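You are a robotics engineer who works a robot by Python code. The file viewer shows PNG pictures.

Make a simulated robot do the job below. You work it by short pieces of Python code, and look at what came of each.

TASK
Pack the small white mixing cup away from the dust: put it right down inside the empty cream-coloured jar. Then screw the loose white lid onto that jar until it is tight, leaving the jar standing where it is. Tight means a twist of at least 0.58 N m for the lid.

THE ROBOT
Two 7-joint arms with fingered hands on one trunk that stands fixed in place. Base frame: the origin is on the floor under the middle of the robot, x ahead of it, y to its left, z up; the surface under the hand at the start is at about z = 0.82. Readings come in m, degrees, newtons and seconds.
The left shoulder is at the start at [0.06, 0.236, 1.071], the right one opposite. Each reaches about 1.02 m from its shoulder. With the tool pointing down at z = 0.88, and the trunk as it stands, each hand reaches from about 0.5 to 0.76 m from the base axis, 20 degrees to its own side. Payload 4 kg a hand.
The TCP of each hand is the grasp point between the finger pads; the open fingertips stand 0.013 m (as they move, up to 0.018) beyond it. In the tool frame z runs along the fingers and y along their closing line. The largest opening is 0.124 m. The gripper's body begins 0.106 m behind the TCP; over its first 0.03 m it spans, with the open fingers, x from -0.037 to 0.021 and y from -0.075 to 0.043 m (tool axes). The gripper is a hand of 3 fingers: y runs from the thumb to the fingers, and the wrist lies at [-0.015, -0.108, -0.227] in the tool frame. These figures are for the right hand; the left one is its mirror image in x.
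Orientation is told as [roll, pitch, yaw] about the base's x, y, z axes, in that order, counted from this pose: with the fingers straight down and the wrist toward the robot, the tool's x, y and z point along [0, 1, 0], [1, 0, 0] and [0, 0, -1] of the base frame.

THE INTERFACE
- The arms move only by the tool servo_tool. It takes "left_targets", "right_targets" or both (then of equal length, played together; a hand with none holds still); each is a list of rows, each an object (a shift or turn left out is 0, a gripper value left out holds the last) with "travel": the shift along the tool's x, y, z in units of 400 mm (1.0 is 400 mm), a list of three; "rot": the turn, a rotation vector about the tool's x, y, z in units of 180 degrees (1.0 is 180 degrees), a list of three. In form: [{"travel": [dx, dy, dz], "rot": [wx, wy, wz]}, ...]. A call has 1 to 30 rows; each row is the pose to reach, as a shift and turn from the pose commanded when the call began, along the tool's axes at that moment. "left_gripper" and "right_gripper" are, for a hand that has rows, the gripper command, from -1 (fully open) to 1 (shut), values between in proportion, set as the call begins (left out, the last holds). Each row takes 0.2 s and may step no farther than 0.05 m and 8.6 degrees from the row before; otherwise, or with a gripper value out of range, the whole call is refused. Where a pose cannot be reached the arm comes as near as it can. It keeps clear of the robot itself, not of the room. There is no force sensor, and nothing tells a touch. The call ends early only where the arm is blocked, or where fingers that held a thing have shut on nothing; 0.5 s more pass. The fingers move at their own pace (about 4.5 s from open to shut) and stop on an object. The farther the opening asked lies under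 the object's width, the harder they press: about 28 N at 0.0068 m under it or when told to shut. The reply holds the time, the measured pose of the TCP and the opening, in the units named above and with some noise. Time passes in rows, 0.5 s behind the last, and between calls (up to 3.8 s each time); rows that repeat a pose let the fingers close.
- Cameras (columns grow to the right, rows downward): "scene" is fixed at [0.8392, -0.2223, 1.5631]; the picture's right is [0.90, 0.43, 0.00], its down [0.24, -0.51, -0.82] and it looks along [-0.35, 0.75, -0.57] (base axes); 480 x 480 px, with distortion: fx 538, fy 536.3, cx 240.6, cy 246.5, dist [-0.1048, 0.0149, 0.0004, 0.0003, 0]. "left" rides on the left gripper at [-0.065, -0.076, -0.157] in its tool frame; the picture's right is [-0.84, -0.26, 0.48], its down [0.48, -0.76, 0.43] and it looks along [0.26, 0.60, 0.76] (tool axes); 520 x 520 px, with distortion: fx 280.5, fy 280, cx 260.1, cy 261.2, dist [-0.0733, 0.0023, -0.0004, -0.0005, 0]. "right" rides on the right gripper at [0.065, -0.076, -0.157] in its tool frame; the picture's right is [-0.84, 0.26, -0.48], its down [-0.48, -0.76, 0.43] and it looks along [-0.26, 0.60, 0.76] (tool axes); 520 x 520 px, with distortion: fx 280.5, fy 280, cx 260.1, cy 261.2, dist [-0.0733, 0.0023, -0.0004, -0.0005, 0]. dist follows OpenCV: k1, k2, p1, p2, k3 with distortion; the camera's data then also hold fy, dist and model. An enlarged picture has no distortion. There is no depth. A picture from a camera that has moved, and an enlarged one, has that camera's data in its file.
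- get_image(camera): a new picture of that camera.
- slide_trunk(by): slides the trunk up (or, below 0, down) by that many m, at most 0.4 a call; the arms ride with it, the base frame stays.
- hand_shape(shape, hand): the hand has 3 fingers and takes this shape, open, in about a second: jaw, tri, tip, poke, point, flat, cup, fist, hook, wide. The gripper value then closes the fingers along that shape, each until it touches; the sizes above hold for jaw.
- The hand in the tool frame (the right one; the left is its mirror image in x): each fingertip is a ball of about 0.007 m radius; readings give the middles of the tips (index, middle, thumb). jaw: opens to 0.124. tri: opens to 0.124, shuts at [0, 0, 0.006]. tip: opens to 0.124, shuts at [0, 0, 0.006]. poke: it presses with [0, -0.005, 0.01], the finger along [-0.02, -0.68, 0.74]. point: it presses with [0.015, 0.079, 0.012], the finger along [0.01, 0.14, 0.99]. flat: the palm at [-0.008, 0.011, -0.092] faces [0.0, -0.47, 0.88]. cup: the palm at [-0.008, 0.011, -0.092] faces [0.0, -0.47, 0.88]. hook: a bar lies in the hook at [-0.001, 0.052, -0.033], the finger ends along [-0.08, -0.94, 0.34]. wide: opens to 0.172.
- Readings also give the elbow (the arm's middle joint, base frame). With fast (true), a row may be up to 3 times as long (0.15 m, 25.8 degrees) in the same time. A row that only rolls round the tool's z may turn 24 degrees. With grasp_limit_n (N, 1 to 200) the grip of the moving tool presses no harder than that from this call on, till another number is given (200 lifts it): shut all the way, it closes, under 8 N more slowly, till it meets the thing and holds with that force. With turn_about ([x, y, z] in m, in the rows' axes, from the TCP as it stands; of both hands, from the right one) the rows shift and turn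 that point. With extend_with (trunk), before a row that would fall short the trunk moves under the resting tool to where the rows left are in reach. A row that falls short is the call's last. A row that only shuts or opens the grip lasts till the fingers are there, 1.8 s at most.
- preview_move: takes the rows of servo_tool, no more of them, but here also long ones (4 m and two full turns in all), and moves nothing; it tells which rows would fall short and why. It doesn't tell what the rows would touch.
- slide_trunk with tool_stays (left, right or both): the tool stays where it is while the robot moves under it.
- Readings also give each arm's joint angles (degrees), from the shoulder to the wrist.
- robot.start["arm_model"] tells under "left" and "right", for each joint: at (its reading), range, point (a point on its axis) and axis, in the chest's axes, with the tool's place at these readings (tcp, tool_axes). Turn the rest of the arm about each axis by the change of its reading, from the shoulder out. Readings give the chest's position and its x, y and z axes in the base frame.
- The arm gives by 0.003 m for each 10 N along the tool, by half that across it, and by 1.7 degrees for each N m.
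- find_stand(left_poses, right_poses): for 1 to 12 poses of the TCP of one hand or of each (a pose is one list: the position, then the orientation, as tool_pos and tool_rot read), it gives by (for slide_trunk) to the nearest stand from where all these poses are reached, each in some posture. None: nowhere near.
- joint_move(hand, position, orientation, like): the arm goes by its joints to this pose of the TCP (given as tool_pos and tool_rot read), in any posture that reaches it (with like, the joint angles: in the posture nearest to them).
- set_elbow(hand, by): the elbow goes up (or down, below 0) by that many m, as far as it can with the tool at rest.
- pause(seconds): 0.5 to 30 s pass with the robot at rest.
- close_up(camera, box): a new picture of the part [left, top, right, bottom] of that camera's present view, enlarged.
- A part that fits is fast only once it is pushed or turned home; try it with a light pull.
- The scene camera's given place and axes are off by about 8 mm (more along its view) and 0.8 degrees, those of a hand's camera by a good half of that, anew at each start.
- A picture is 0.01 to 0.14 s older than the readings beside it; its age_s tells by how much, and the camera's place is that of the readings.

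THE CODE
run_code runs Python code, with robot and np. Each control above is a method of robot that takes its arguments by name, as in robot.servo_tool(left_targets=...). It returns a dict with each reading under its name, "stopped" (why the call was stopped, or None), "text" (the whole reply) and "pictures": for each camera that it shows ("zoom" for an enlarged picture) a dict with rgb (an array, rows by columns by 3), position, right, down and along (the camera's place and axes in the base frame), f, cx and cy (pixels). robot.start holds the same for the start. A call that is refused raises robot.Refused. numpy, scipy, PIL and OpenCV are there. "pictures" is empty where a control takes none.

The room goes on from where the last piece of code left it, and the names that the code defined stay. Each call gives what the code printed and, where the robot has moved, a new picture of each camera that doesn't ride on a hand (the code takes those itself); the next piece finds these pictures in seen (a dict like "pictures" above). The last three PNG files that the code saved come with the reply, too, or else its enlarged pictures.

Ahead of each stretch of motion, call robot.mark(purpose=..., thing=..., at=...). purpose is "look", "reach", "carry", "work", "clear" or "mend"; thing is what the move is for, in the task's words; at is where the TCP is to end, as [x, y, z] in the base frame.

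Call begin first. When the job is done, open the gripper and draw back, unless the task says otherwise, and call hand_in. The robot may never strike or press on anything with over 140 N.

Request:
begin()

```text
The code runs in /workdir/runs/start0.
clock: 0.0
left_tool_pos: [0.3905, 0.5158, 1.1833]
left_tool_rot: [-0.1, 0.1, 0.0]
left_gripper_width: 0.1237
left_shape: jaw
left_fingertips: [[-0.0071, 0.069, 0.0044], [0.0088, 0.0684, 0.0055], [0.0002, -0.0689, 0.0018]]
left_joint angles: [26.1, -20.1, -6.6, 110.8, 4.7, 48.3, -41.8]
left_elbow: [-0.0316, 0.3324, 1.4503]
right_tool_pos: [0.5177, 0.0628, 1.1943]
right_tool_rot: [0.0, 0.1, 0.0]
right_gripper_width: 0.1238
right_shape: jaw
right_fingertips: [[0.0082, 0.0698, 0.0053], [-0.0088, 0.0694, 0.0048], [0.0, -0.0686, 0.0023]]
right_joint angles: [-40.1, 19.6, 9.7, 97.0, -50.5, 61.1, 66.8]
right_elbow: [0.1854, -0.2519, 1.4484]
trunk travel left (down, up): [-0.434, 0.156]
chest position: [0.0012, 0.0009, 1.0723]
chest axes: [[1.0, 0.0, -0.0009], [0.0, 1.0, -0.0009], [0.0009, 0.0009, 1.0]]
at 0 s; pictures: scene
```

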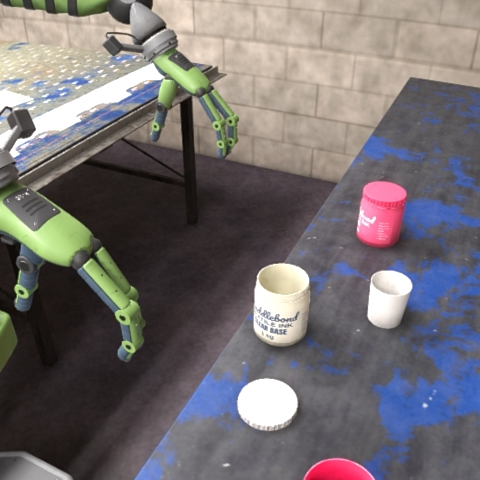

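```python
import json
from PIL import Image
s=robot.start
print({k:(v if k not in('pictures',) else list(v)) for k,v in s.items()})
P={}
for c in ['scene','left','right']:
    r=robot.get_image(camera=c)
    p=r['pictures'][c]; P[c]=p
    print(c,{k:v for k,v in p.items() if k!='rgb'})
    Image.fromarray(p['rgb']).resize((1040,1040),Image.LANCZOS).save(f'{c}0.png')
```

```text
{'stopped': None, 'text': 'clock: 0.0\nleft_tool_pos: [0.3905, 0.5158, 1.1833]\nleft_tool_rot: [-0.1, 0.1, 0.0]\nleft_gripper_width: 0.1237\nleft_shape: jaw\nleft_fingertips: [[-0.0071, 0.069, 0.0044], [0.0088, 0.0684, 0.0055], [0.0002, -0.0689, 0.0018]]\nleft_joint angles: [26.1, -20.1, -6.6, 110.8, 4.7, 48.3, -41.8]\nleft_elbow: [-0.0316, 0.3324, 1.4503]\nright_tool_pos: [0.5177, 0.0628, 1.1943]\nright_tool_rot: [0.0, 0.1, 0.0]\nright_gripper_width: 0.1238\nright_shape: jaw\nright_fingertips: [[0.0082, 0.0698, 0.0053], [-0.0088, 0.0694, 0.0048], [0.0, -0.0686, 0.0023]]\nright_joint angles: [-40.1, 19.6, 9.7, 97.0, -50.5, 61.1, 66.8]\nright_elbow: [0.1854, -0.2519, 1.4484]\ntrunk travel left (down, up): [-0.434, 0.156]\nchest position: [0.0012, 0.0009, 1.0723]\nchest axes: [[1.0, 0.0, -0.0009], [0.0, 1.0, -0.0009], [0.0009, 0.0009, 1.0]]', 'clock': 0.0, 'left_tool_pos': [0.3905, 0.5158, 1.1833], 'left_tool_rot': [-0.1, 0.1, 0.0], 'left_gripper_width': 0.1237, 'left_shape': 'jaw', 'left_fingertips': [[-0.0071, 0.069, 0.0044], [0.0088, 0.0684, 0.0055], [0.0002, -0.0689, 0.0018]], 'left_joint angles': [26.1, -20.1, -6.6, 110.8, 4.7, 48.3, -41.8], 'left_elbow': [-0.0316, 0.3324, 1.4503], 'right_tool_pos': [0.5177, 0.0628, 1.1943], 'right_tool_rot': [0.0, 0.1, 0.0], 'right_gripper_width': 0.1238, 'right_shape': 'jaw', 'right_fingertips': [[0.0082, 0.0698, 0.0053], [-0.0088, 0.0694, 0.0048], [0.0, -0.0686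, 0.0023]], 'right_joint angles': [-40.1, 19.6, 9.7, 97.0, -50.5, 61.1, 66.8], 'right_elbow': [0.1854, -0.2519, 1.4484], 'trunk travel left (down, up)': [-0.434, 0.156], 'chest position': [0.0012, 0.0009, 1.0723], 'chest axes': [[1.0, 0.0, -0.0009], [0.0, 1.0, -0.0009], [0.0009, 0.0009, 1.0]], 'pictures': ['scene', 'right', 'left'], 'arm_model': {'left': {'at': [26.09, -20.12, -6.65, 110.79, 4.65, 48.28, -41.76], 'range': [[-129.0, 129.0], [-84.0, 118.0], [-147.0, 147.0], [2.0, 147.0], [-164.0, 164.0], [-115.0, 115.0], [-172.0, 172.0]], 'point': [[0.0592, 0.1757, -0.1612], [0.0591, 0.2346, 0.0006], [0.0221, 0.256, 0.1119], [-0.0332, 0.3293, 0.3776], [0.0669, 0.4034, 0.3907], [0.2804, 0.529, 0.3414], [0.3226, 0.529, 0.2855]], 'axis': [[-0.0008, 0.342, 0.9397], [-0.4394, 0.844, -0.3076], [0.3097, -0.1791, -0.9338], [-0.5341, 0.7798, -0.3267], [-0.8454, -0.4973, 0.1951], [-0.5315, 0.7463, -0.4006], [-0.6026, -0.0007, 0.7981]], 'slides': [False, False, False, False, False, False, False], 'tcp': [0.3882, 0.5141, 0.1148], 'tool_axes': [[0.0, 1.0, 0.0009], [1.0, 0.0, 0.0009], [0.0009, 0.0009, -1.0]]}, 'right': {'at': [-40.08, 19.58, 9.69, 97.05, -50.53, 61.1, 66.8], 'range': [[-129.0, 129.0], [-84.0, 118.0], [-147.0, 147.0], [2.0, 147.0], [-164.0, 164.0], [-115.0, 115.0], [-172.0, 172.0]], 'point': [[0.0592, -0.1774, -0.1615], [0.0591, -0.2366, 0.0001], [0.0895, -0.251, 0.1145], [0.1843, -0.2535, 0.3791], [0.2645, -0.1588, 0.3952], [0.4076, 0.0445, 0.3504], [0.4497, 0.0446, 0.2946]], 'axis': [[0.0008, 0.3438, -0.9391], [-0.6441, 0.7185, 0.2625], [0.2556, -0.1213, 0.9592], [-0.7563, 0.593, 0.2765], [0.5664, 0.8049, -0.1771], [-0.7336, 0.3944, -0.5535], [0.6026, 0.0008, -0.7981]], 'slides': [False, False, False, False, False, False, False], 'tcp': [0.5154, 0.0599, 0.1238], 'tool_axes':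 [[0.0, 1.0, 0.001], [1.0, 0.0, 0.0009], [0.0009, 0.001, -1.0]]}}}
scene {'position': array([ 0.8392, -0.2223,  1.5631]), 'right': array([0.9046, 0.4263, 0.    ]), 'down': array([ 0.241 , -0.5115, -0.8248]), 'along': array([-0.3516,  0.7461, -0.5654]), 'f': 538.0, 'cx': 240.6, 'cy': 246.5, 'fy': 536.3, 'dist': array([-0.1048,  0.0149,  0.0004,  0.0003,  0.    ]), 'model': 'radial', 'age_s': 0.11}
left {'position': array([0.3155, 0.451 , 1.3411]), 'right': array([-0.2568, -0.8382, -0.4811]), 'down': array([-0.7608,  0.4823, -0.4343]), 'along': array([ 0.596 ,  0.2546, -0.7616]), 'f': 280.5, 'cx': 260.1, 'cy': 261.2, 'fy': 280.0, 'dist': array([-0.0733,  0.0023, -0.0004, -0.0005,  0.    ]), 'model': 'radial', 'age_s': 0.028}
right {'position': array([0.4412, 0.1271, 1.3513]), 'right': array([ 0.2587, -0.8366,  0.4829]), 'down': array([-0.7606, -0.4846, -0.4321]), 'along': array([ 0.5954, -0.2555, -0.7616]), 'f': 280.5, 'cx': 260.1, 'cy': 261.2, 'fy': 280.0, 'dist': array([-0.0733,  0.0023, -0.0004, -0.0005,  0.    ]), 'model': 'radial', 'age_s': 0.028}
at 0 s; pictures: scene0.png, left0.png, right0.png
```

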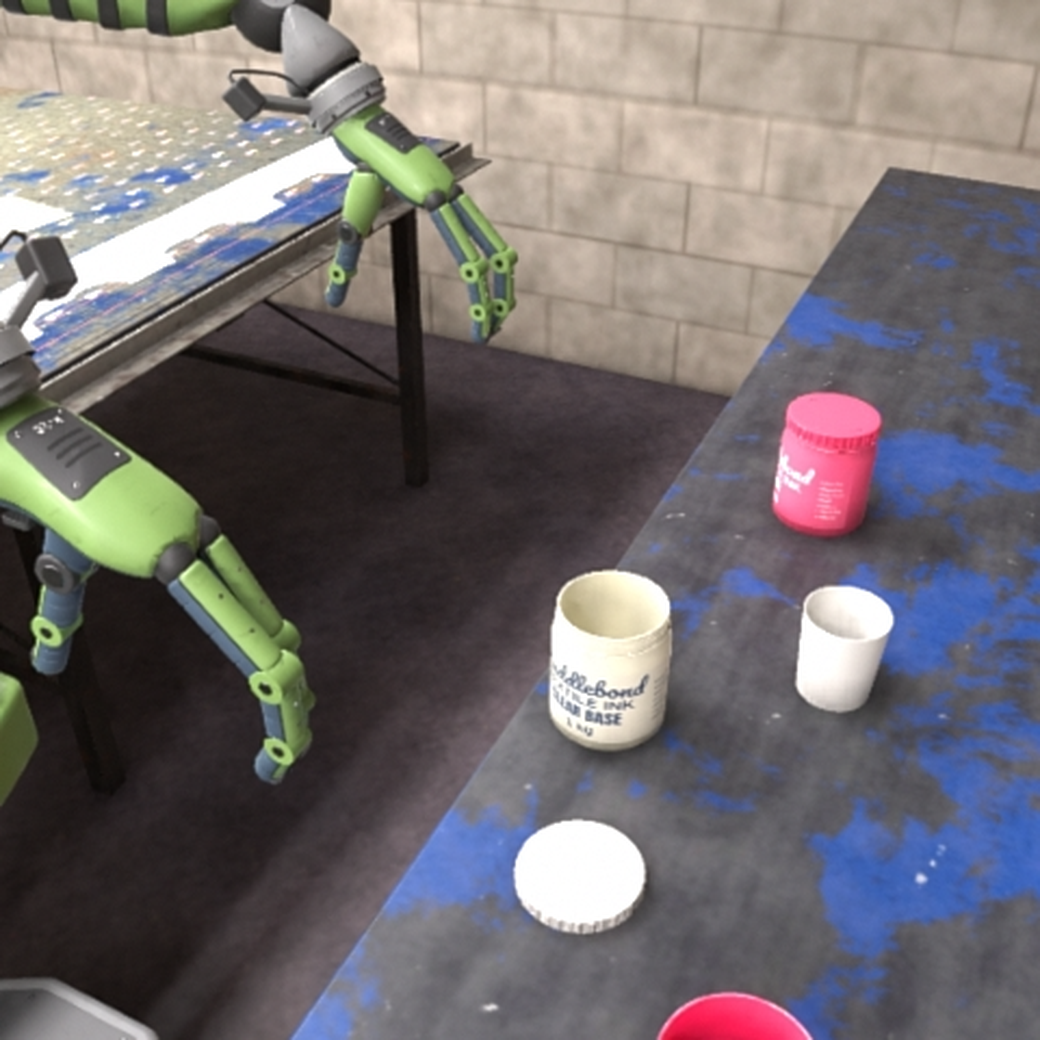

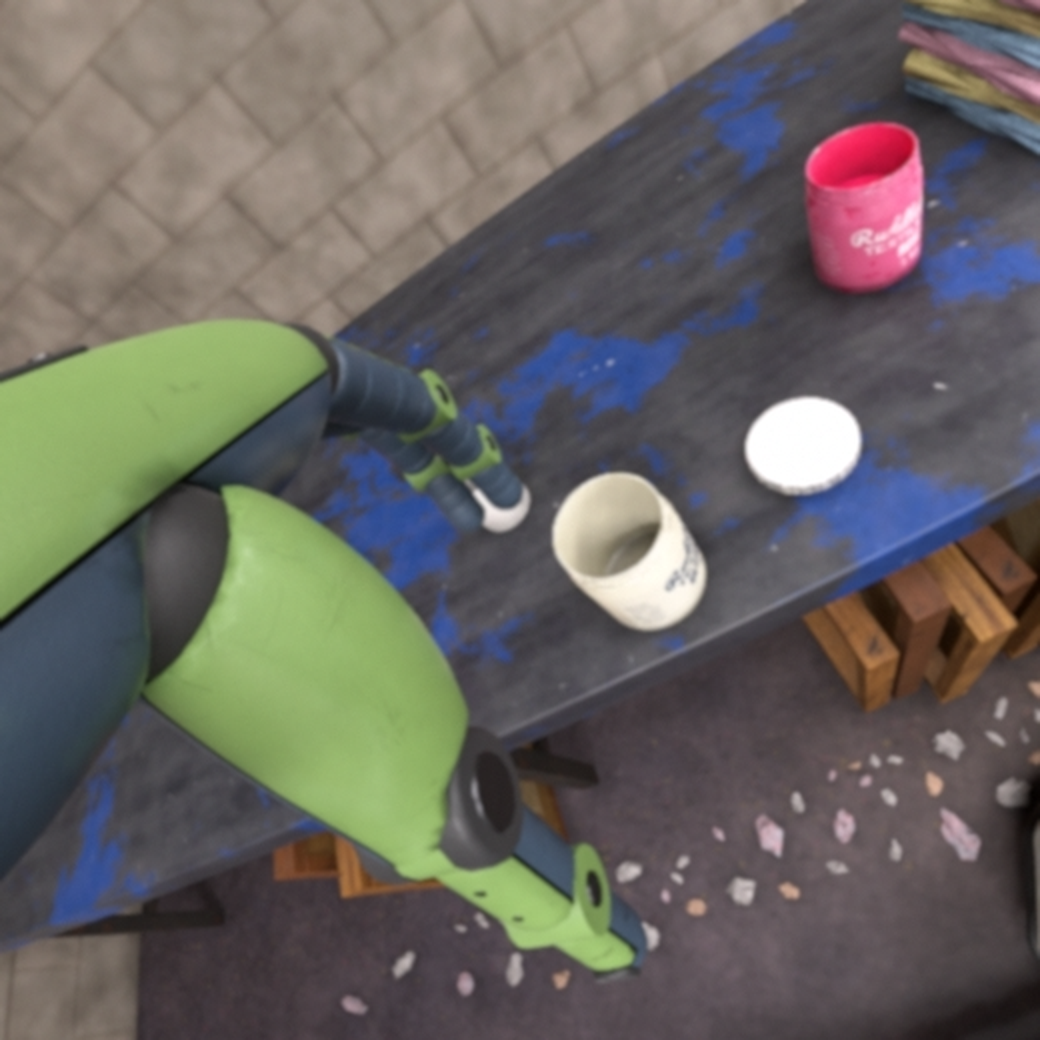

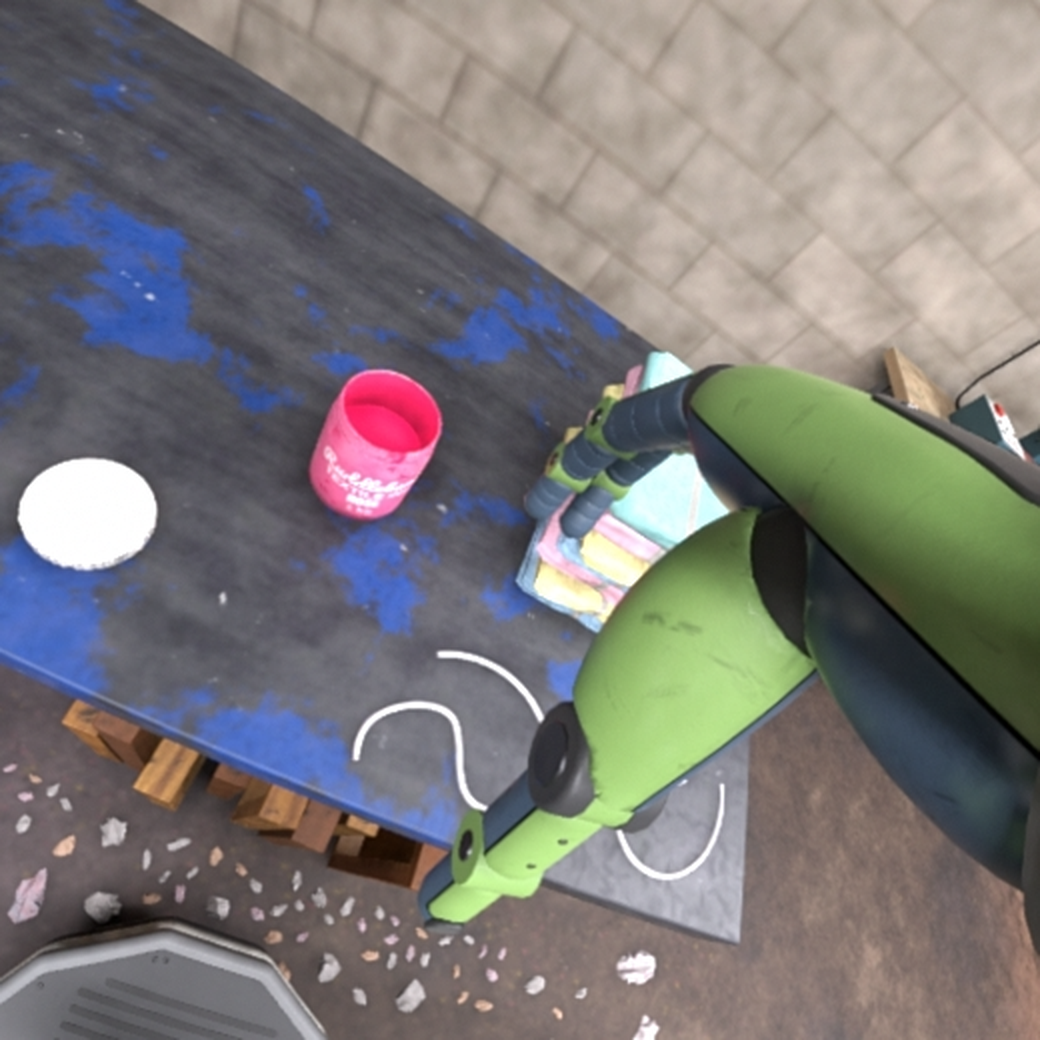

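```python
import cv2
Z={}
def zoom(name,cam,box,save=True):
    r=robot.close_up(camera=cam,box=box)
    p=r['pictures']['zoom']; Z[name]=p
    print(name,p['rgb'].shape,{k:v for k,v in p.items() if k!='rgb'})
    if save: Image.fromarray(p['rgb']).save(name+'.png')
    return p
zoom('s_jar','scene',[232,255,332,355])
zoom('s_cup','scene',[348,258,428,338])
zoom('s_lid','scene',[228,364,308,444])
```

```text
s_jar (480, 480, 3) {'position': array([ 0.8392, -0.2223,  1.5631]), 'right': array([0.9046, 0.4263, 0.    ]), 'down': array([ 0.241 , -0.5115, -0.8248]), 'along': array([-0.3516,  0.7461, -0.5654]), 'f': 2554.7, 'cx': 41.9, 'cy': -40.5, 'age_s': 0.11}
s_cup (480, 480, 3) {'position': array([ 0.8392, -0.2223,  1.5631]), 'right': array([0.9046, 0.4263, 0.    ]), 'down': array([ 0.241 , -0.5115, -0.8248]), 'along': array([-0.3516,  0.7461, -0.5654]), 'f': 3129.6, 'cx': -627.5, 'cy': -64.7, 'age_s': 0.11}
s_lid (480, 480, 3) {'position': array([ 0.8392, -0.2223,  1.5631]), 'right': array([0.9046, 0.4263, 0.    ]), 'down': array([ 0.241 , -0.5115, -0.8248]), 'along': array([-0.3516,  0.7461, -0.5654]), 'f': 3119.8, 'cx': 78.6, 'cy': -686.9, 'age_s': 0.11}
at 0 s; pictures: s_jar.png, s_cup.png, s_lid.png
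```

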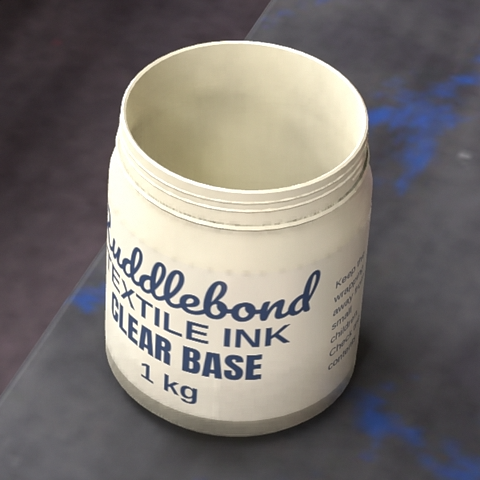

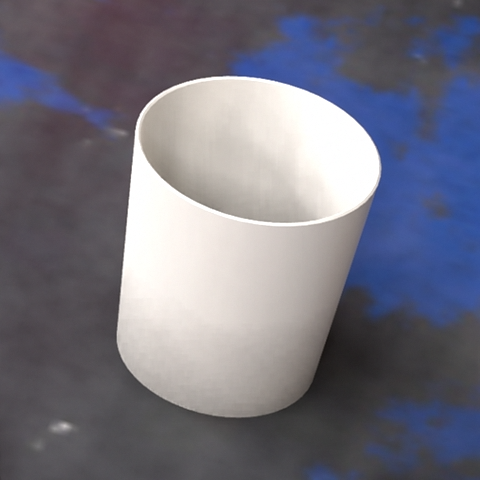

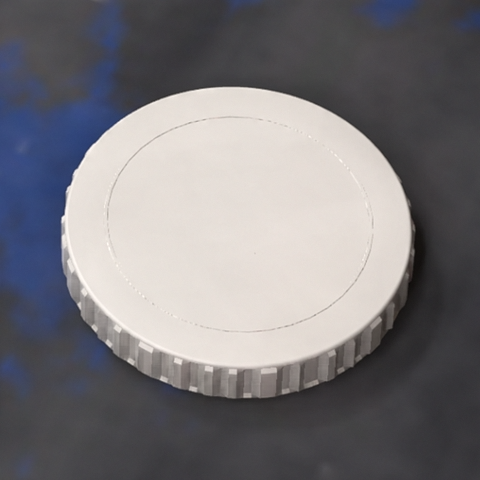

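```python
zoom('l_jar','left',[260,220,370,330])
zoom('l_lid','left',[358,178,448,268])
zoom('r_lid','right',[0,212,90,302])
```

```text
l_jar (520, 520, 3) {'position': array([0.3155, 0.451 , 1.3411]), 'right': array([-0.2568, -0.8382, -0.4811]), 'down': array([-0.7608,  0.4823, -0.4343]), 'along': array([ 0.596 ,  0.2546, -0.7616]), 'f': 1302.8, 'cx': 0.5, 'cy': 194.3, 'age_s': 0.028}
l_lid (520, 520, 3) {'position': array([0.3155, 0.451 , 1.3411]), 'right': array([-0.2568, -0.8382, -0.4811]), 'down': array([-0.7608,  0.4823, -0.4343]), 'along': array([ 0.596 ,  0.2546, -0.7616]), 'f': 1496.1, 'cx': -527.3, 'cy': 473.0, 'age_s': 0.028}
r_lid (520, 520, 3) {'position': array([0.4412, 0.1271, 1.3513]), 'right': array([ 0.2587, -0.8366,  0.4829]), 'down': array([-0.7606, -0.4846, -0.4321]), 'along': array([ 0.5954, -0.2555, -0.7616]), 'f': 1384.4, 'cx': 1383.0, 'cy': 281.7, 'age_s': 0.028}
at 0 s; pictures: l_jar.png, l_lid.png, r_lid.png
```

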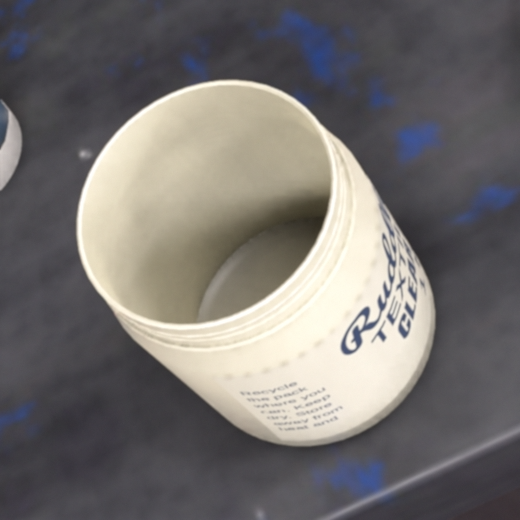

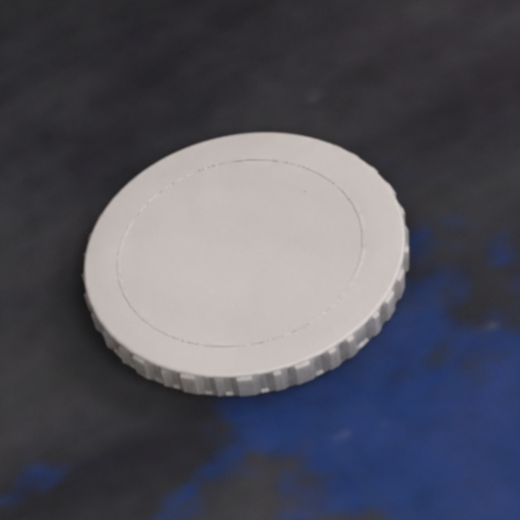

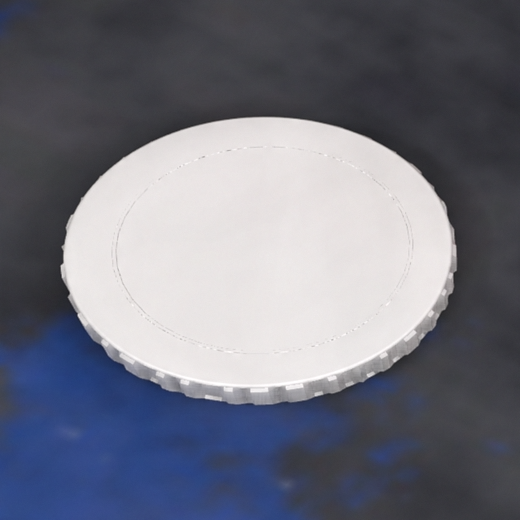

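```python
from scipy.optimize import least_squares
from scipy.spatial.transform import Rotation as Rot
def camR(p):
    M=np.array([p['right'],p['down'],p['along']],float)
    U,_,Vt=np.linalg.svd(M); return U@Vt
def ray(p,uv):
    uv=np.atleast_2d(np.array(uv,float))
    if 'dist' in p:
        K=np.array([[p['f'],0,p['cx']],[0,p.get('fy',p['f']),p['cy']],[0,0,1]])
        n=cv2.undistortPoints(uv.reshape(-1,1,2),K,np.array(p['dist'])).reshape(-1,2)
    else:
        n=np.c_[(uv[:,0]-p['cx'])/p['f'],(uv[:,1]-p['cy'])/p.get('fy',p['f'])]
    d=np.c_[n,np.ones(len(n))]@camR(p)
    return d/np.linalg.norm(d,axis=1)[:,None]
def proj(p,X):
    X=np.atleast_2d(np.array(X,float))
    c=(X-np.array(p['position']))@camR(p).T
    x=c[:,0]/c[:,2]; y=c[:,1]/c[:,2]
    if 'dist' in p:
        k1,k2,p1,p2,k3=p['dist']; r2=x*x+y*y
        g=1+k1*r2+k2*r2**2+k3*r2**3
        x,y=x*g+2*p1*x*y+p2*(r2+2*x*x), y*g+p1*(r2+2*y*y)+2*p2*x*y
    return np.c_[p['f']*x+p['cx'],p.get('fy',p['f'])*y+p['cy']]
def onz(p,uv,z):
    d=ray(p,uv); o=np.array(p['position'])
    return o+d*((z-o[2])/d[:,2])[:,None]
def tri(obs):
    A=np.zeros((3,3));b=np.zeros(3)
    for p,uv in obs:
        d=ray(p,uv)[0];M=np.eye(3)-np.outer(d,d);A+=M;b+=M@np.array(p['position'])
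    X=np.linalg.solve(A,b)
    res=[np.linalg.norm(np.cross(X-np.array(p['position']),ray(p,uv)[0])) for p,uv in obs]
    return X,res
def circfit(xy):
    A=np.c_[2*xy[:,0],2*xy[:,1],np.ones(len(xy))];b=(xy[:,:2]**2).sum(1)
    s=np.linalg.lstsq(A,b,rcond=None)[0];r=np.sqrt(s[2]+s[0]**2+s[1]**2)
    return s[0],s[1],r,np.std(np.hypot(xy[:,0]-s[0],xy[:,1]-s[1]))
np.set_printoptions(precision=4,suppress=True,linewidth=160)
pts={
's_jar':[(120,103),(127,82),(150,60),(190,44),(230,41),(280,46),(330,65),(360,95),(369,127),(360,155),(330,180),(300,190),(260,194),(220,191),(170,173),(135,143)],
'l_jar':[(77,228),(85,180),(115,135),(160,97),(220,80),(270,86),(310,110),(335,160),(336,205),(320,250),(285,290),(240,318),(180,329),(130,317),(95,283)],
's_lid':[(65,218),(80,165),(130,115),(180,94),(230,87),(290,95),(350,122),(395,175),(412,235),(395,297),(350,340),(300,361),(245,368),(180,357),(120,326),(80,275)],
'l_lid':[(84,272),(100,218),(150,165),(200,142),(260,132),(320,139),(370,168),(402,215),(403,255),(380,305),(330,347),(270,371),(210,376),(150,363),(105,327)],
'r_lid':[(63,258),(78,205),(120,163),(190,127),(265,117),(340,127),(410,167),(445,215),(451,260),(435,305),(390,348),(330,375),(255,387),(180,377),(115,345),(75,300)],
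's_cup':[(135,133),(143,108),(175,84),(228,76),(280,82),(330,101),(368,133),(381,168),(373,196),(340,219),(285,226),(230,219),(180,196),(147,164)],
}
for k in pts:
    for z in ([0.83,0.84,0.85] if 'lid' in k else [0.90,0.92,0.94,0.96]):
        print(k,z,np.array(circfit(onz(Z[k],pts[k],z))))
# table specks
print(tri([(Z['s_cup'],(61,428)),(Z['l_jar'],(85,154))]))
sc=480/1040
def S(u,v): return ((u+.5)*sc-.5,(v+.5)*sc-.5)
def H(u,v): return ((u+.5)/2-.5,(v+.5)/2-.5)
print(tri([(P['scene'],S(490,1007)),(P['left'],H(940,386)),(P['right'],H(222,598))]))
print(tri([(P['scene'],S(921,878)),(P['left'],H(610,362)),(P['right'],H(151,297))]))
```

```text
s_jar 0.9 [0.5533 0.5849 0.0527 0.001 ]
s_jar 0.92 [0.5619 0.5606 0.0511 0.001 ]
s_jar 0.94 [0.5705 0.5362 0.0496 0.001 ]
s_jar 0.96 [0.5792 0.5119 0.048  0.0009]
l_jar 0.9 [0.607  0.518  0.0558 0.0004]
l_jar 0.92 [0.5938 0.515  0.0533 0.0003]
l_jar 0.94 [0.5806 0.5119 0.0507 0.0003]
l_jar 0.96 [0.5674 0.5089 0.0482 0.0003]
s_lid 0.83 [0.6253 0.3412 0.0507 0.0003]
s_lid 0.84 [0.6282 0.3335 0.05   0.0003]
s_lid 0.85 [0.6312 0.3258 0.0493 0.0003]
l_lid 0.83 [0.629  0.3181 0.0519 0.0003]
l_lid 0.84 [0.6229 0.3207 0.0509 0.0003]
l_lid 0.85 [0.6168 0.3233 0.0498 0.0003]
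r_lid 0.83 [0.6273 0.3236 0.0498 0.0003]
r_lid 0.84 [0.6237 0.3199 0.0489 0.0003]
r_lid 0.85 [0.6201 0.3161 0.0479 0.0003]
s_cup 0.9 [0.7546 0.665  0.0411 0.0004]
s_cup 0.92 [0.7572 0.6382 0.0399 0.0004]
s_cup 0.94 [0.7597 0.6115 0.0386 0.0004]
s_cup 0.96 [0.7623 0.5847 0.0374 0.0004]
(array([0.7162, 0.5758, 0.828 ]), [np.float64(0.003832703086305975), np.float64(0.0038327030863059704)])
(array([0.6107, 0.1928, 0.833 ]), [np.float64(0.0077197699338612015), np.float64(0.005078542374545032), np.float64(0.0026857394314485365)])
(array([0.8707, 0.4367, 0.8291]), [np.float64(0.006867213632366256), np.float64(0.0010009975275009015), np.float64(0.0077232116165557915)])
at 0 s; pictures: none, as the robot has not moved
```

```python
def tiles(cam,n,region=None):
    W=480 if cam=='scene' else 520
    x0,y0,x1,y1=region or (0,0,W,W)
    s=W/n; out=[]
    for y in np.arange(y0,y1-1,s):
        for x in np.arange(x0,x1-1,s):
            xx=min(x,W-s);yy=min(y,W-s)
            out.append(robot.close_up(camera=cam,box=[int(xx),int(yy),int(xx+s),int(yy+s)])['pictures']['zoom'])
    return out
T0={'scene':tiles('scene',3),'left':tiles('left',4),'right':tiles('right',4)}
def ortho(ts,z,xr=(0.48,1.1),yr=(-0.2,1.0),res=0.0006):
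    xs=np.arange(xr[1],xr[0],-res);ys=np.arange(yr[1],yr[0],-res)
    YY,XX=np.meshgrid(ys,xs)
    X=np.c_[XX.ravel(),YY.ravel(),np.full(XX.size,z)]
    out=np.zeros(XX.shape+(3,),np.uint8); idx=-np.ones(XX.shape,int)
    for i,p in enumerate(ts):
        uv=proj(p,X).astype(np.float32); W=p['rgb'].shape[1]
        u=uv[:,0].reshape(XX.shape);v=uv[:,1].reshape(XX.shape)
        m=(u>=0)&(u<=W-1)&(v>=0)&(v<=p['rgb'].shape[0]-1)
        im=cv2.remap(p['rgb'],u,v,cv2.INTER_LINEAR)
        out[m]=im[m]; idx[m]=i
    return out,idx,xs,ys
O={}
for c in T0:
    O[c]=ortho(T0[c],0.825); Image.fromarray(O[c][0]).save(f'o_{c}.png')
```

```text
at 0 s; pictures: o_scene.png, o_left.png, o_right.png
```

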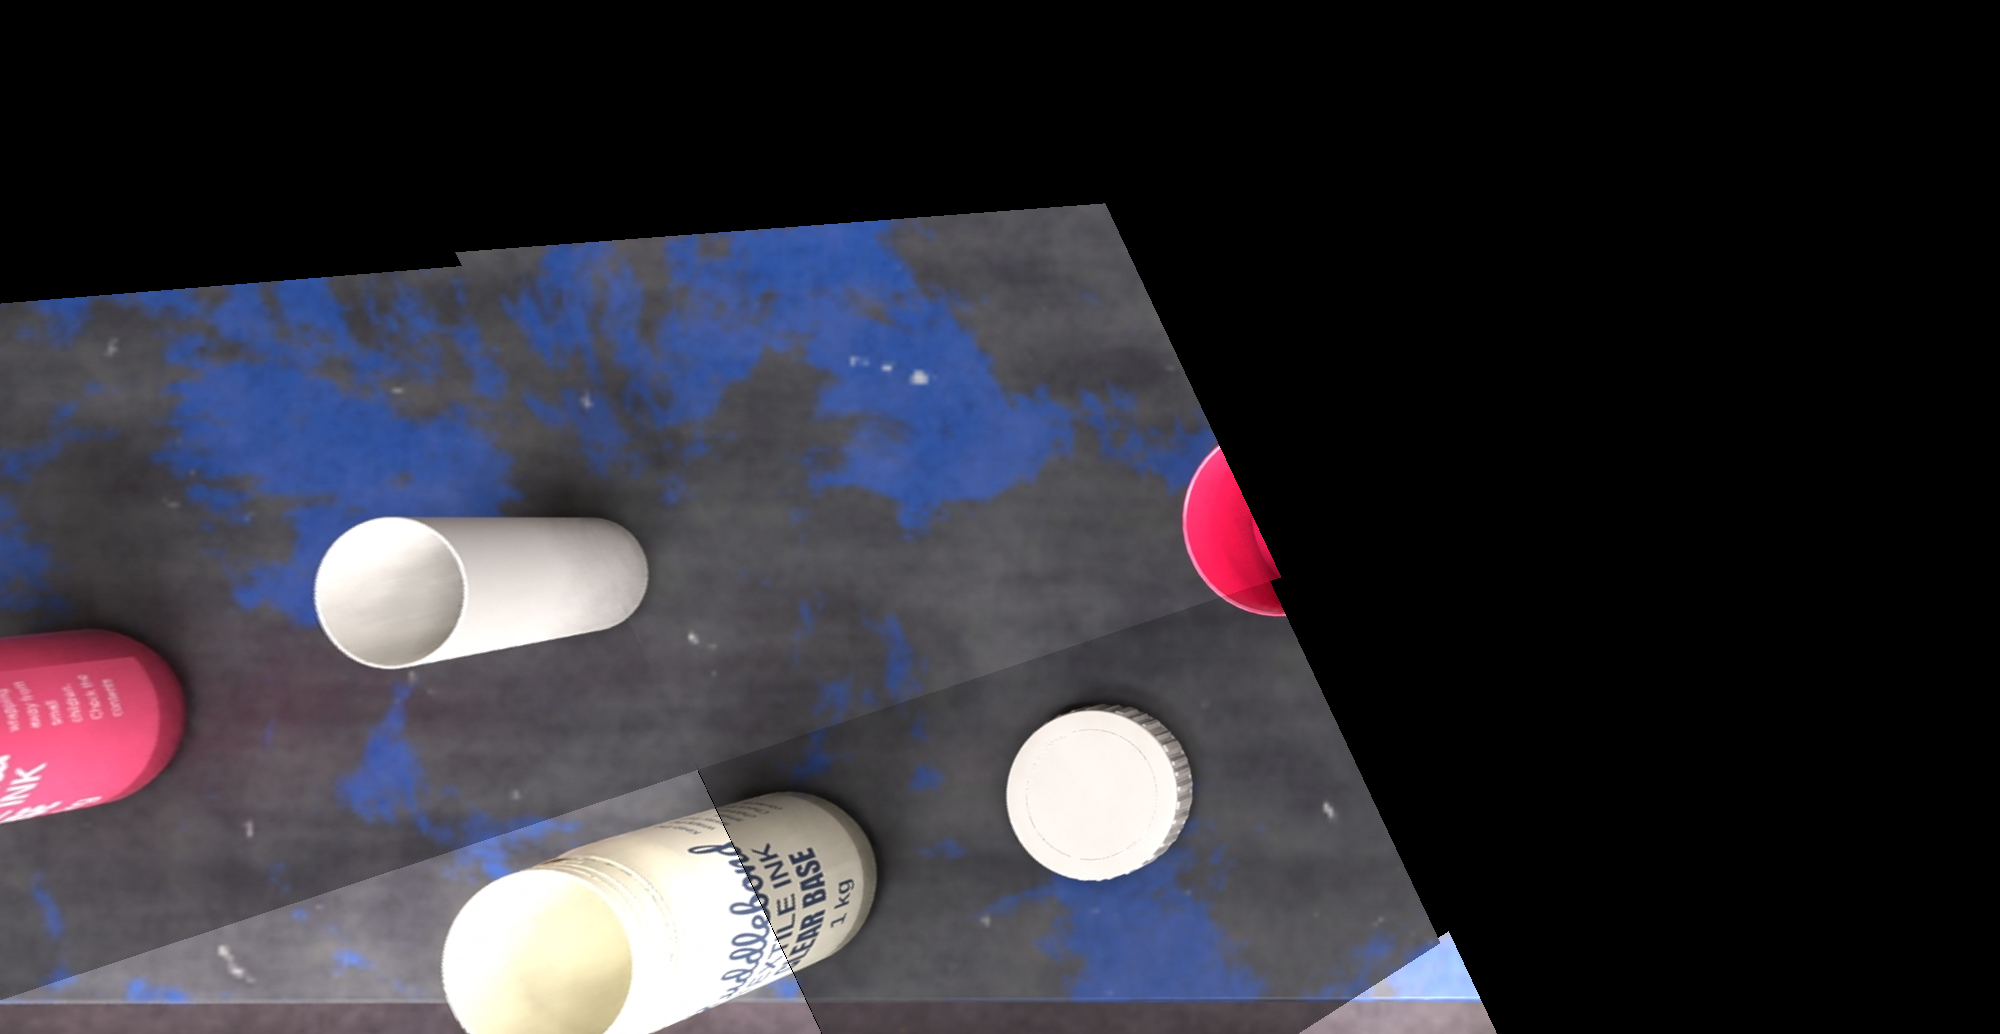

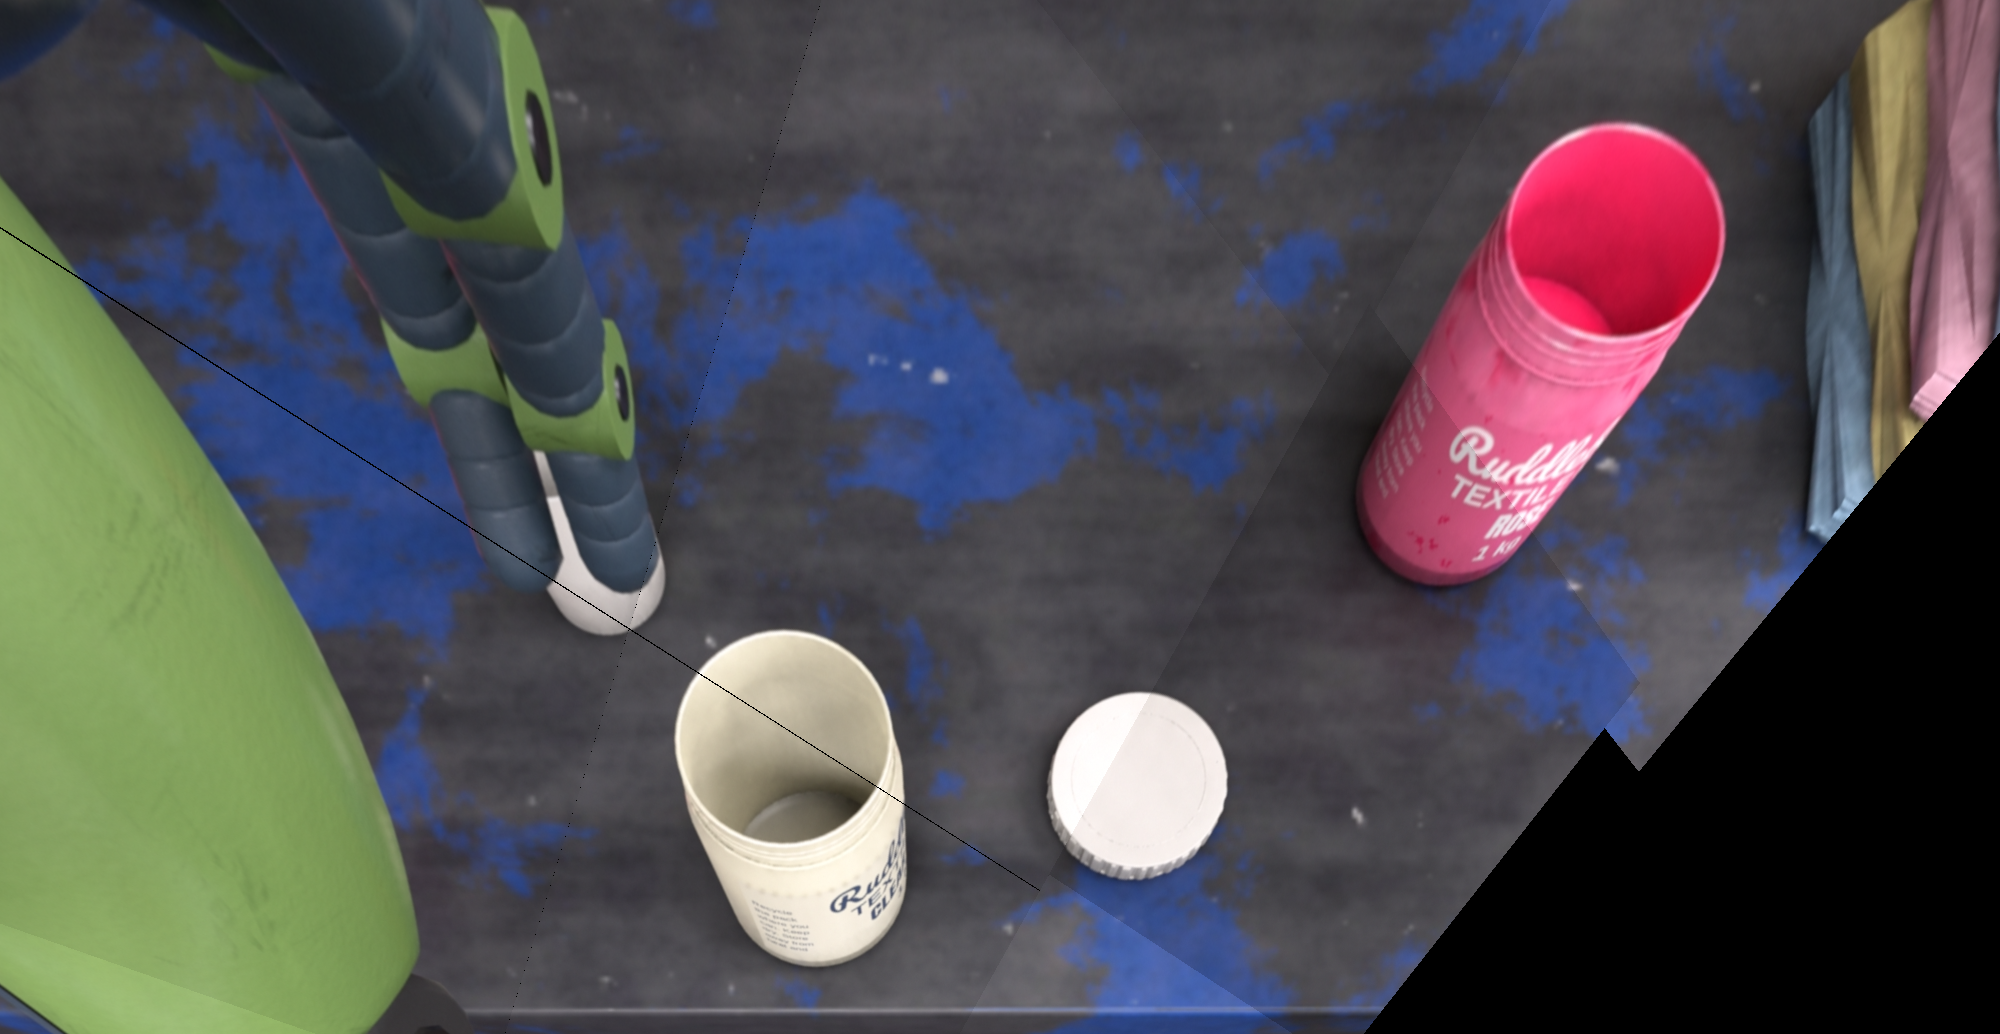

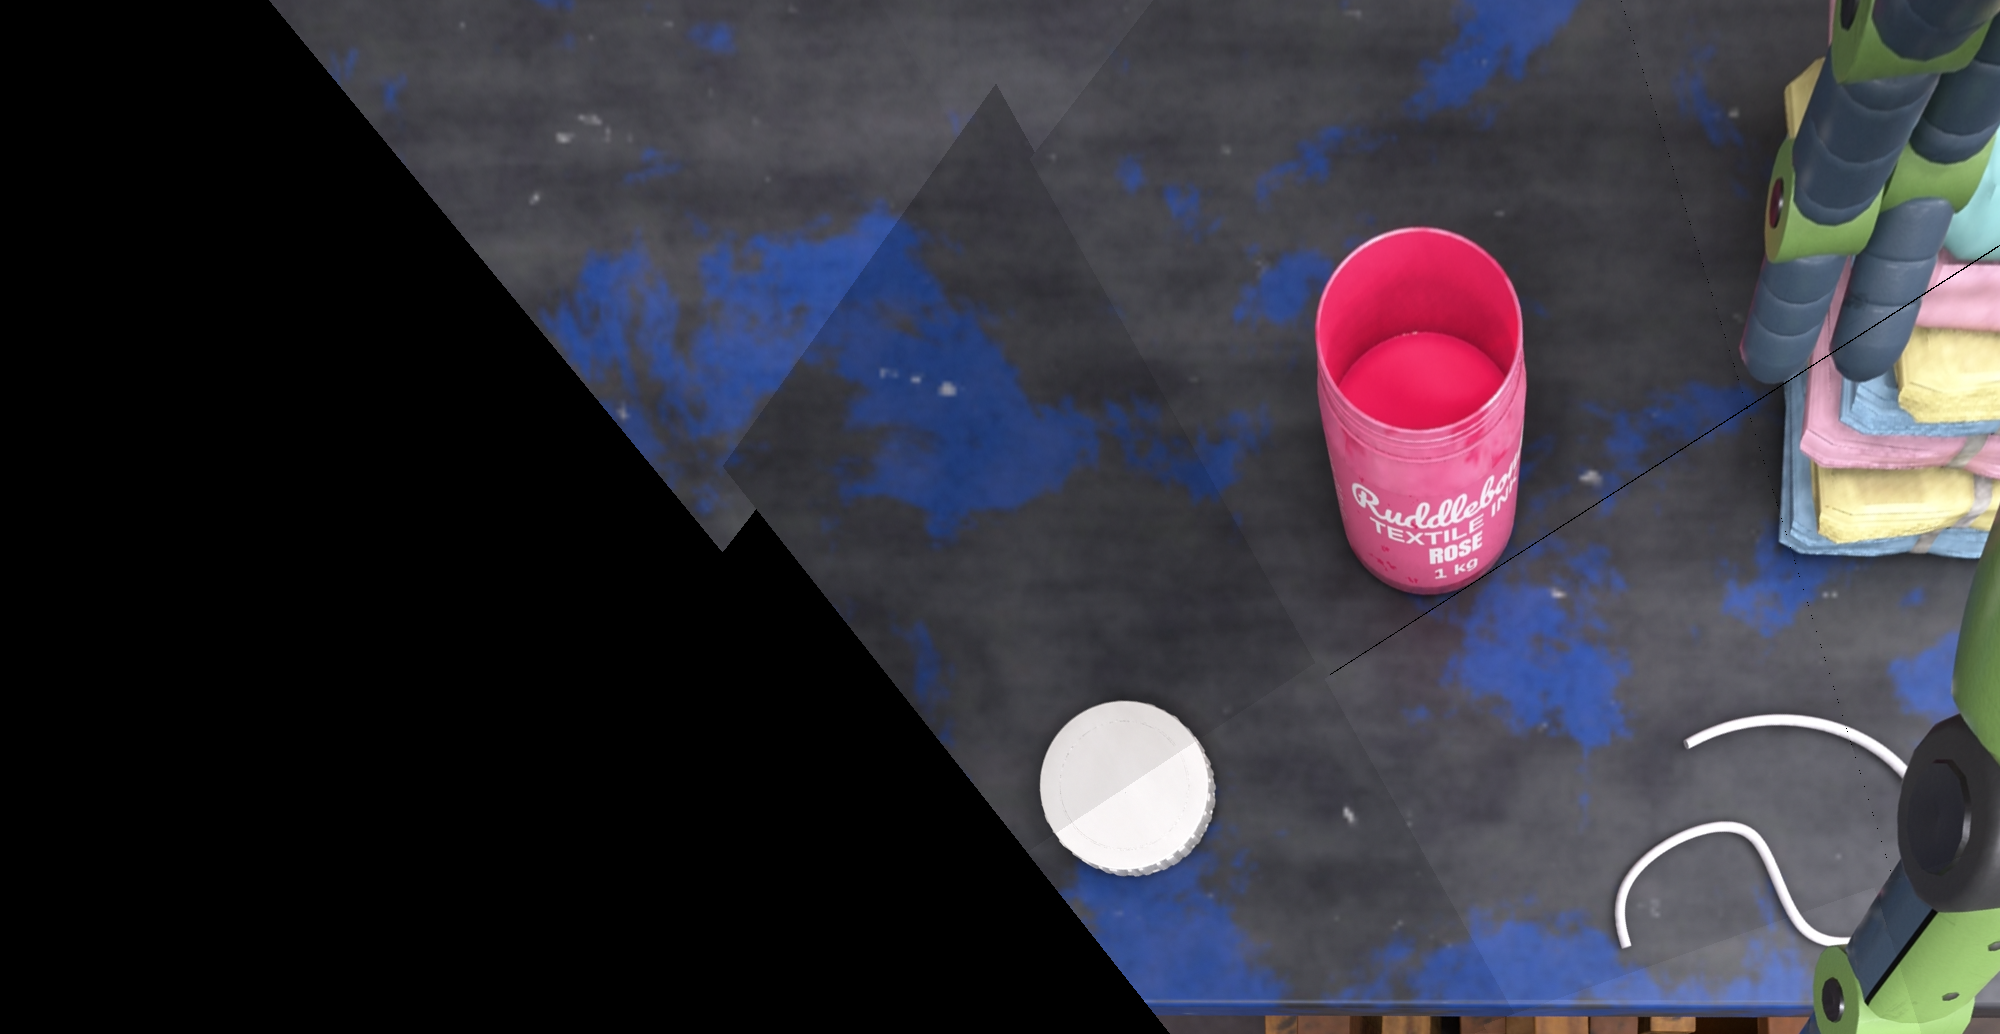

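```python
R0=np.array([[0,1,0],[1,0,0],[0,0,-1]],float).T
def Rof(rpy): return Rot.from_euler('xyz',rpy,degrees=True).as_matrix()@R0
def rpyof(R): return Rot.from_matrix(R@R0.T).as_euler('xyz',degrees=True)
def pose(r,h): return np.array(r[h+'_tool_pos']),Rof(r[h+'_tool_rot'])
def tipsW(r,h):
    p,R=pose(r,h); return p+np.array(r[h+'_fingertips'])@R.T
def boxat(p,X,s):
    W=p['rgb'].shape[1]
    u,v=proj(p,X).mean(0); x=int(np.clip(u-s/2,0,W-s));y=int(np.clip(v-s/2,0,W-s)); return [x,y,x+s,y+s]
def drawtips(p,X,rad=0.007):
    im=p['rgb'].copy()
    for x in np.atleast_2d(X):
        d=x-p['position'];d/=np.linalg.norm(d);a=np.cross(d,[0.3,0.2,1]);a/=np.linalg.norm(a);b=np.cross(d,a)
        t=np.linspace(0,2*np.pi,40);uv=proj(p,x+rad*(np.outer(np.cos(t),a)+np.outer(np.sin(t),b)))
        for q in uv: cv2.circle(im,(int(round(q[0])),int(round(q[1]))),1,(255,0,0),-1)
    return im
ims=[];TZ={}
for h in ['left','right']:
    X=tipsW(s,h)
    for cam,sz in [('scene',60),(h,70)]:
        for nm,sl in [('f',slice(0,2)),('t',slice(2,3))]:
            p=robot.close_up(camera=cam,box=boxat(P[cam],X[sl],sz))['pictures']['zoom'];TZ[h,cam,nm]=p
            ims.append(cv2.copyMakeBorder(drawtips(p,X[sl]),0,520-p['rgb'].shape[0],0,520-p['rgb'].shape[1],cv2.BORDER_CONSTANT))
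Image.fromarray(np.vstack([np.hstack(ims[:2]),np.hstack(ims[2:4])])).save('tipsL.png')
Image.fromarray(np.vstack([np.hstack(ims[4:6]),np.hstack(ims[6:8])])).save('tipsR.png')
print(robot.get_image(camera='left').keys())
```

```text
dict_keys(['stopped', 'text', 'taken', 'pictures'])
at 0 s; pictures: tipsL.png, tipsR.png
```

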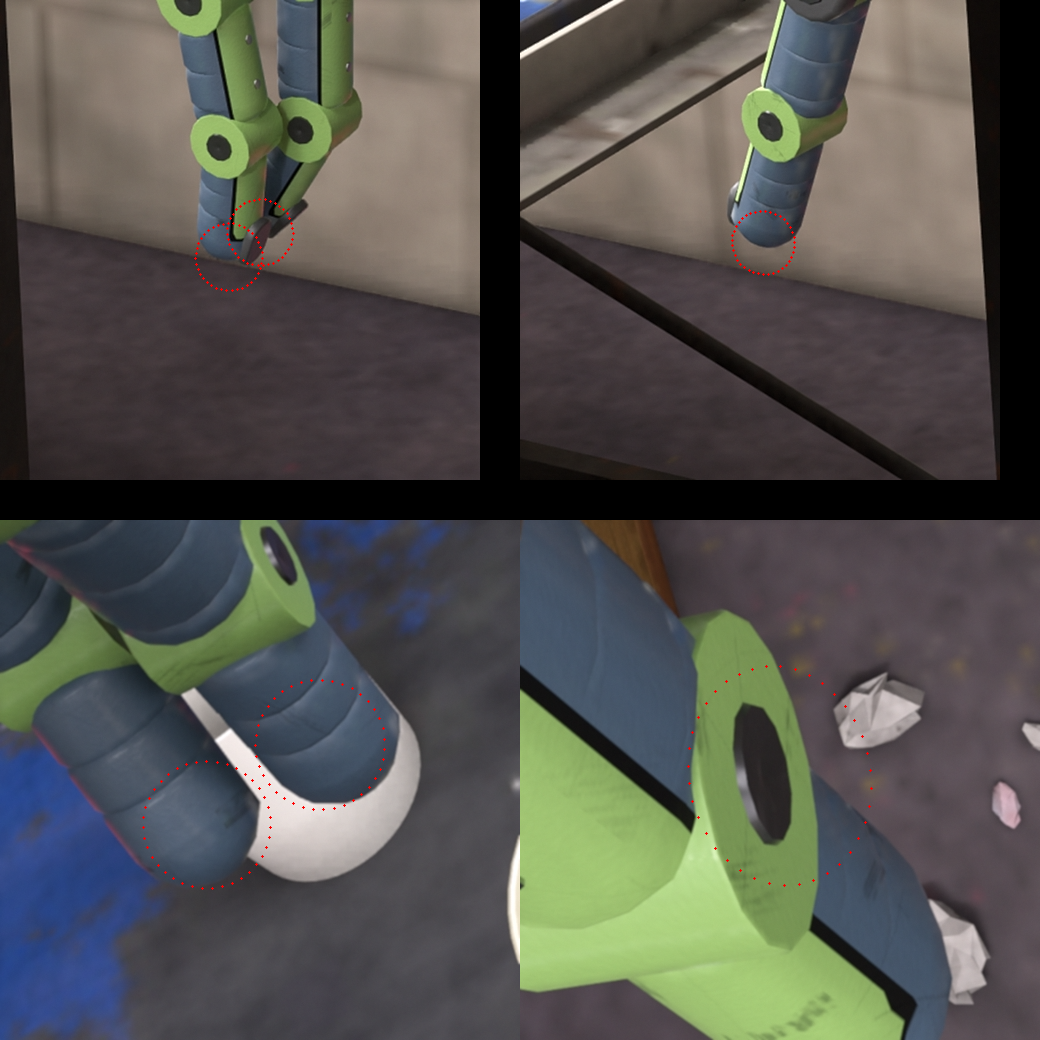

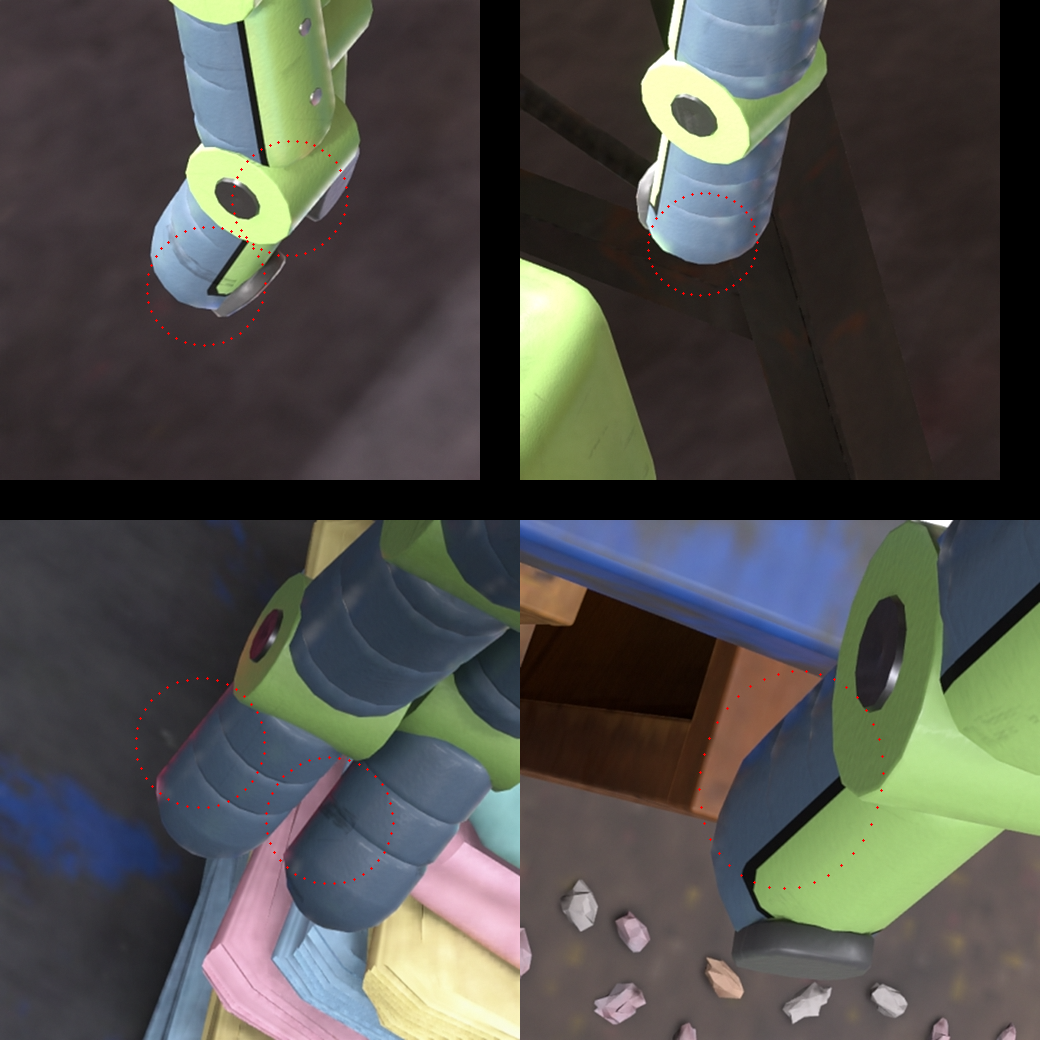

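```python
p=robot.close_up(camera='left',box=[270,420,350,500])['pictures']['zoom'];TZ['left','left','t2']=p
Image.fromarray(drawtips(p,tipsW(s,'left')[2])).save('t.png')
def feat(im):
    f=im.astype(np.float32)+3
    b=np.log(f[...,2])-np.log(f[...,0])
    return cv2.GaussianBlur(b,(0,0),1.2)
def valid(im):
    f=im.astype(np.float32)
    g=f.mean(2)
    bad=(g<8)|((f[...,0]>f[...,2]+18))|(f[...,1]>f[...,2]+8)|(f.min(2)>170)|((f[...,1]>f[...,0]+7)&((f[...,1]-f[...,0])>0.45*(f[...,2]-f[...,0])))
    bad=cv2.morphologyEx(bad.astype(np.uint8),cv2.MORPH_OPEN,np.ones((5,5),np.uint8))
    return cv2.dilate(bad,np.ones((9,9),np.uint8))==0
def match(Oa,Ob,z,hw=28,sr=45,step=40,thr=0.88):
    A=feat(Oa[0]);B=feat(Ob[0]);va=valid(Oa[0]);vb=valid(Ob[0]);xs,ys=Oa[2],Oa[3];out=[]
    Hh,Ww=A.shape
    Bp=cv2.copyMakeBorder(B,sr,sr,sr,sr,cv2.BORDER_CONSTANT)
    for i in range(hw,Hh-hw,step):
        for j in range(hw,Ww-hw,step):
            if xs[i+hw-1]<0.503: continue
            if not va[i-hw:i+hw+1,j-hw:j+hw+1].all(): continue
            t=A[i-hw:i+hw+1,j-hw:j+hw+1]
            if t.std()<0.12: continue
            c=cv2.matchTemplate(Bp[i-hw:i+hw+1+2*sr,j-hw:j+hw+1+2*sr],t,cv2.TM_CCOEFF_NORMED)
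            _,mx,_,(u,v)=cv2.minMaxLoc(c)
            if mx<thr or u in(0,2*sr) or v in(0,2*sr): continue
            du=(c[v,u-1]-c[v,u+1])/(2*(c[v,u-1]-2*mx+c[v,u+1]));dv=(c[v-1,u]-c[v+1,u])/(2*(c[v-1,u]-2*mx+c[v+1,u]))
            i2=i+v-sr;j2=j+u-sr
            if i2-hw<0 or j2-hw<0 or not vb[i2-hw:i2+hw+1,j2-hw:j2+hw+1].all(): continue
            res=xs[0]-xs[1]
            out.append(([xs[i],ys[j],z],[xs[0]-res*(i2+dv),ys[0]-res*(j2+du),z]))
    return np.array(out)
# a view = (camera name, nominal position, nominal rotation); an observation = a direction in camera axes
def view(cam,p): return (cam,np.array(p['position'],float),camR(p))
def dirc(v,X):
    d=(np.atleast_2d(X)-v[1])@v[2].T; return d/np.linalg.norm(d,axis=1)[:,None]
V={c+'0':view(c,T0[c][0]) for c in T0}
PAIRS=[]
for a,b in [('scene','left'),('scene','right'),('left','right')]:
    m=match(O[a],O[b],0.825);print(a,b,len(m))
    PAIRS.append((a+'0',dirc(V[a+'0'],m[:,0]),b+'0',dirc(V[b+'0'],m[:,1])))
```

```text
scene left 87
scene right 67
left right 145
at 0 s; pictures: t.png
```

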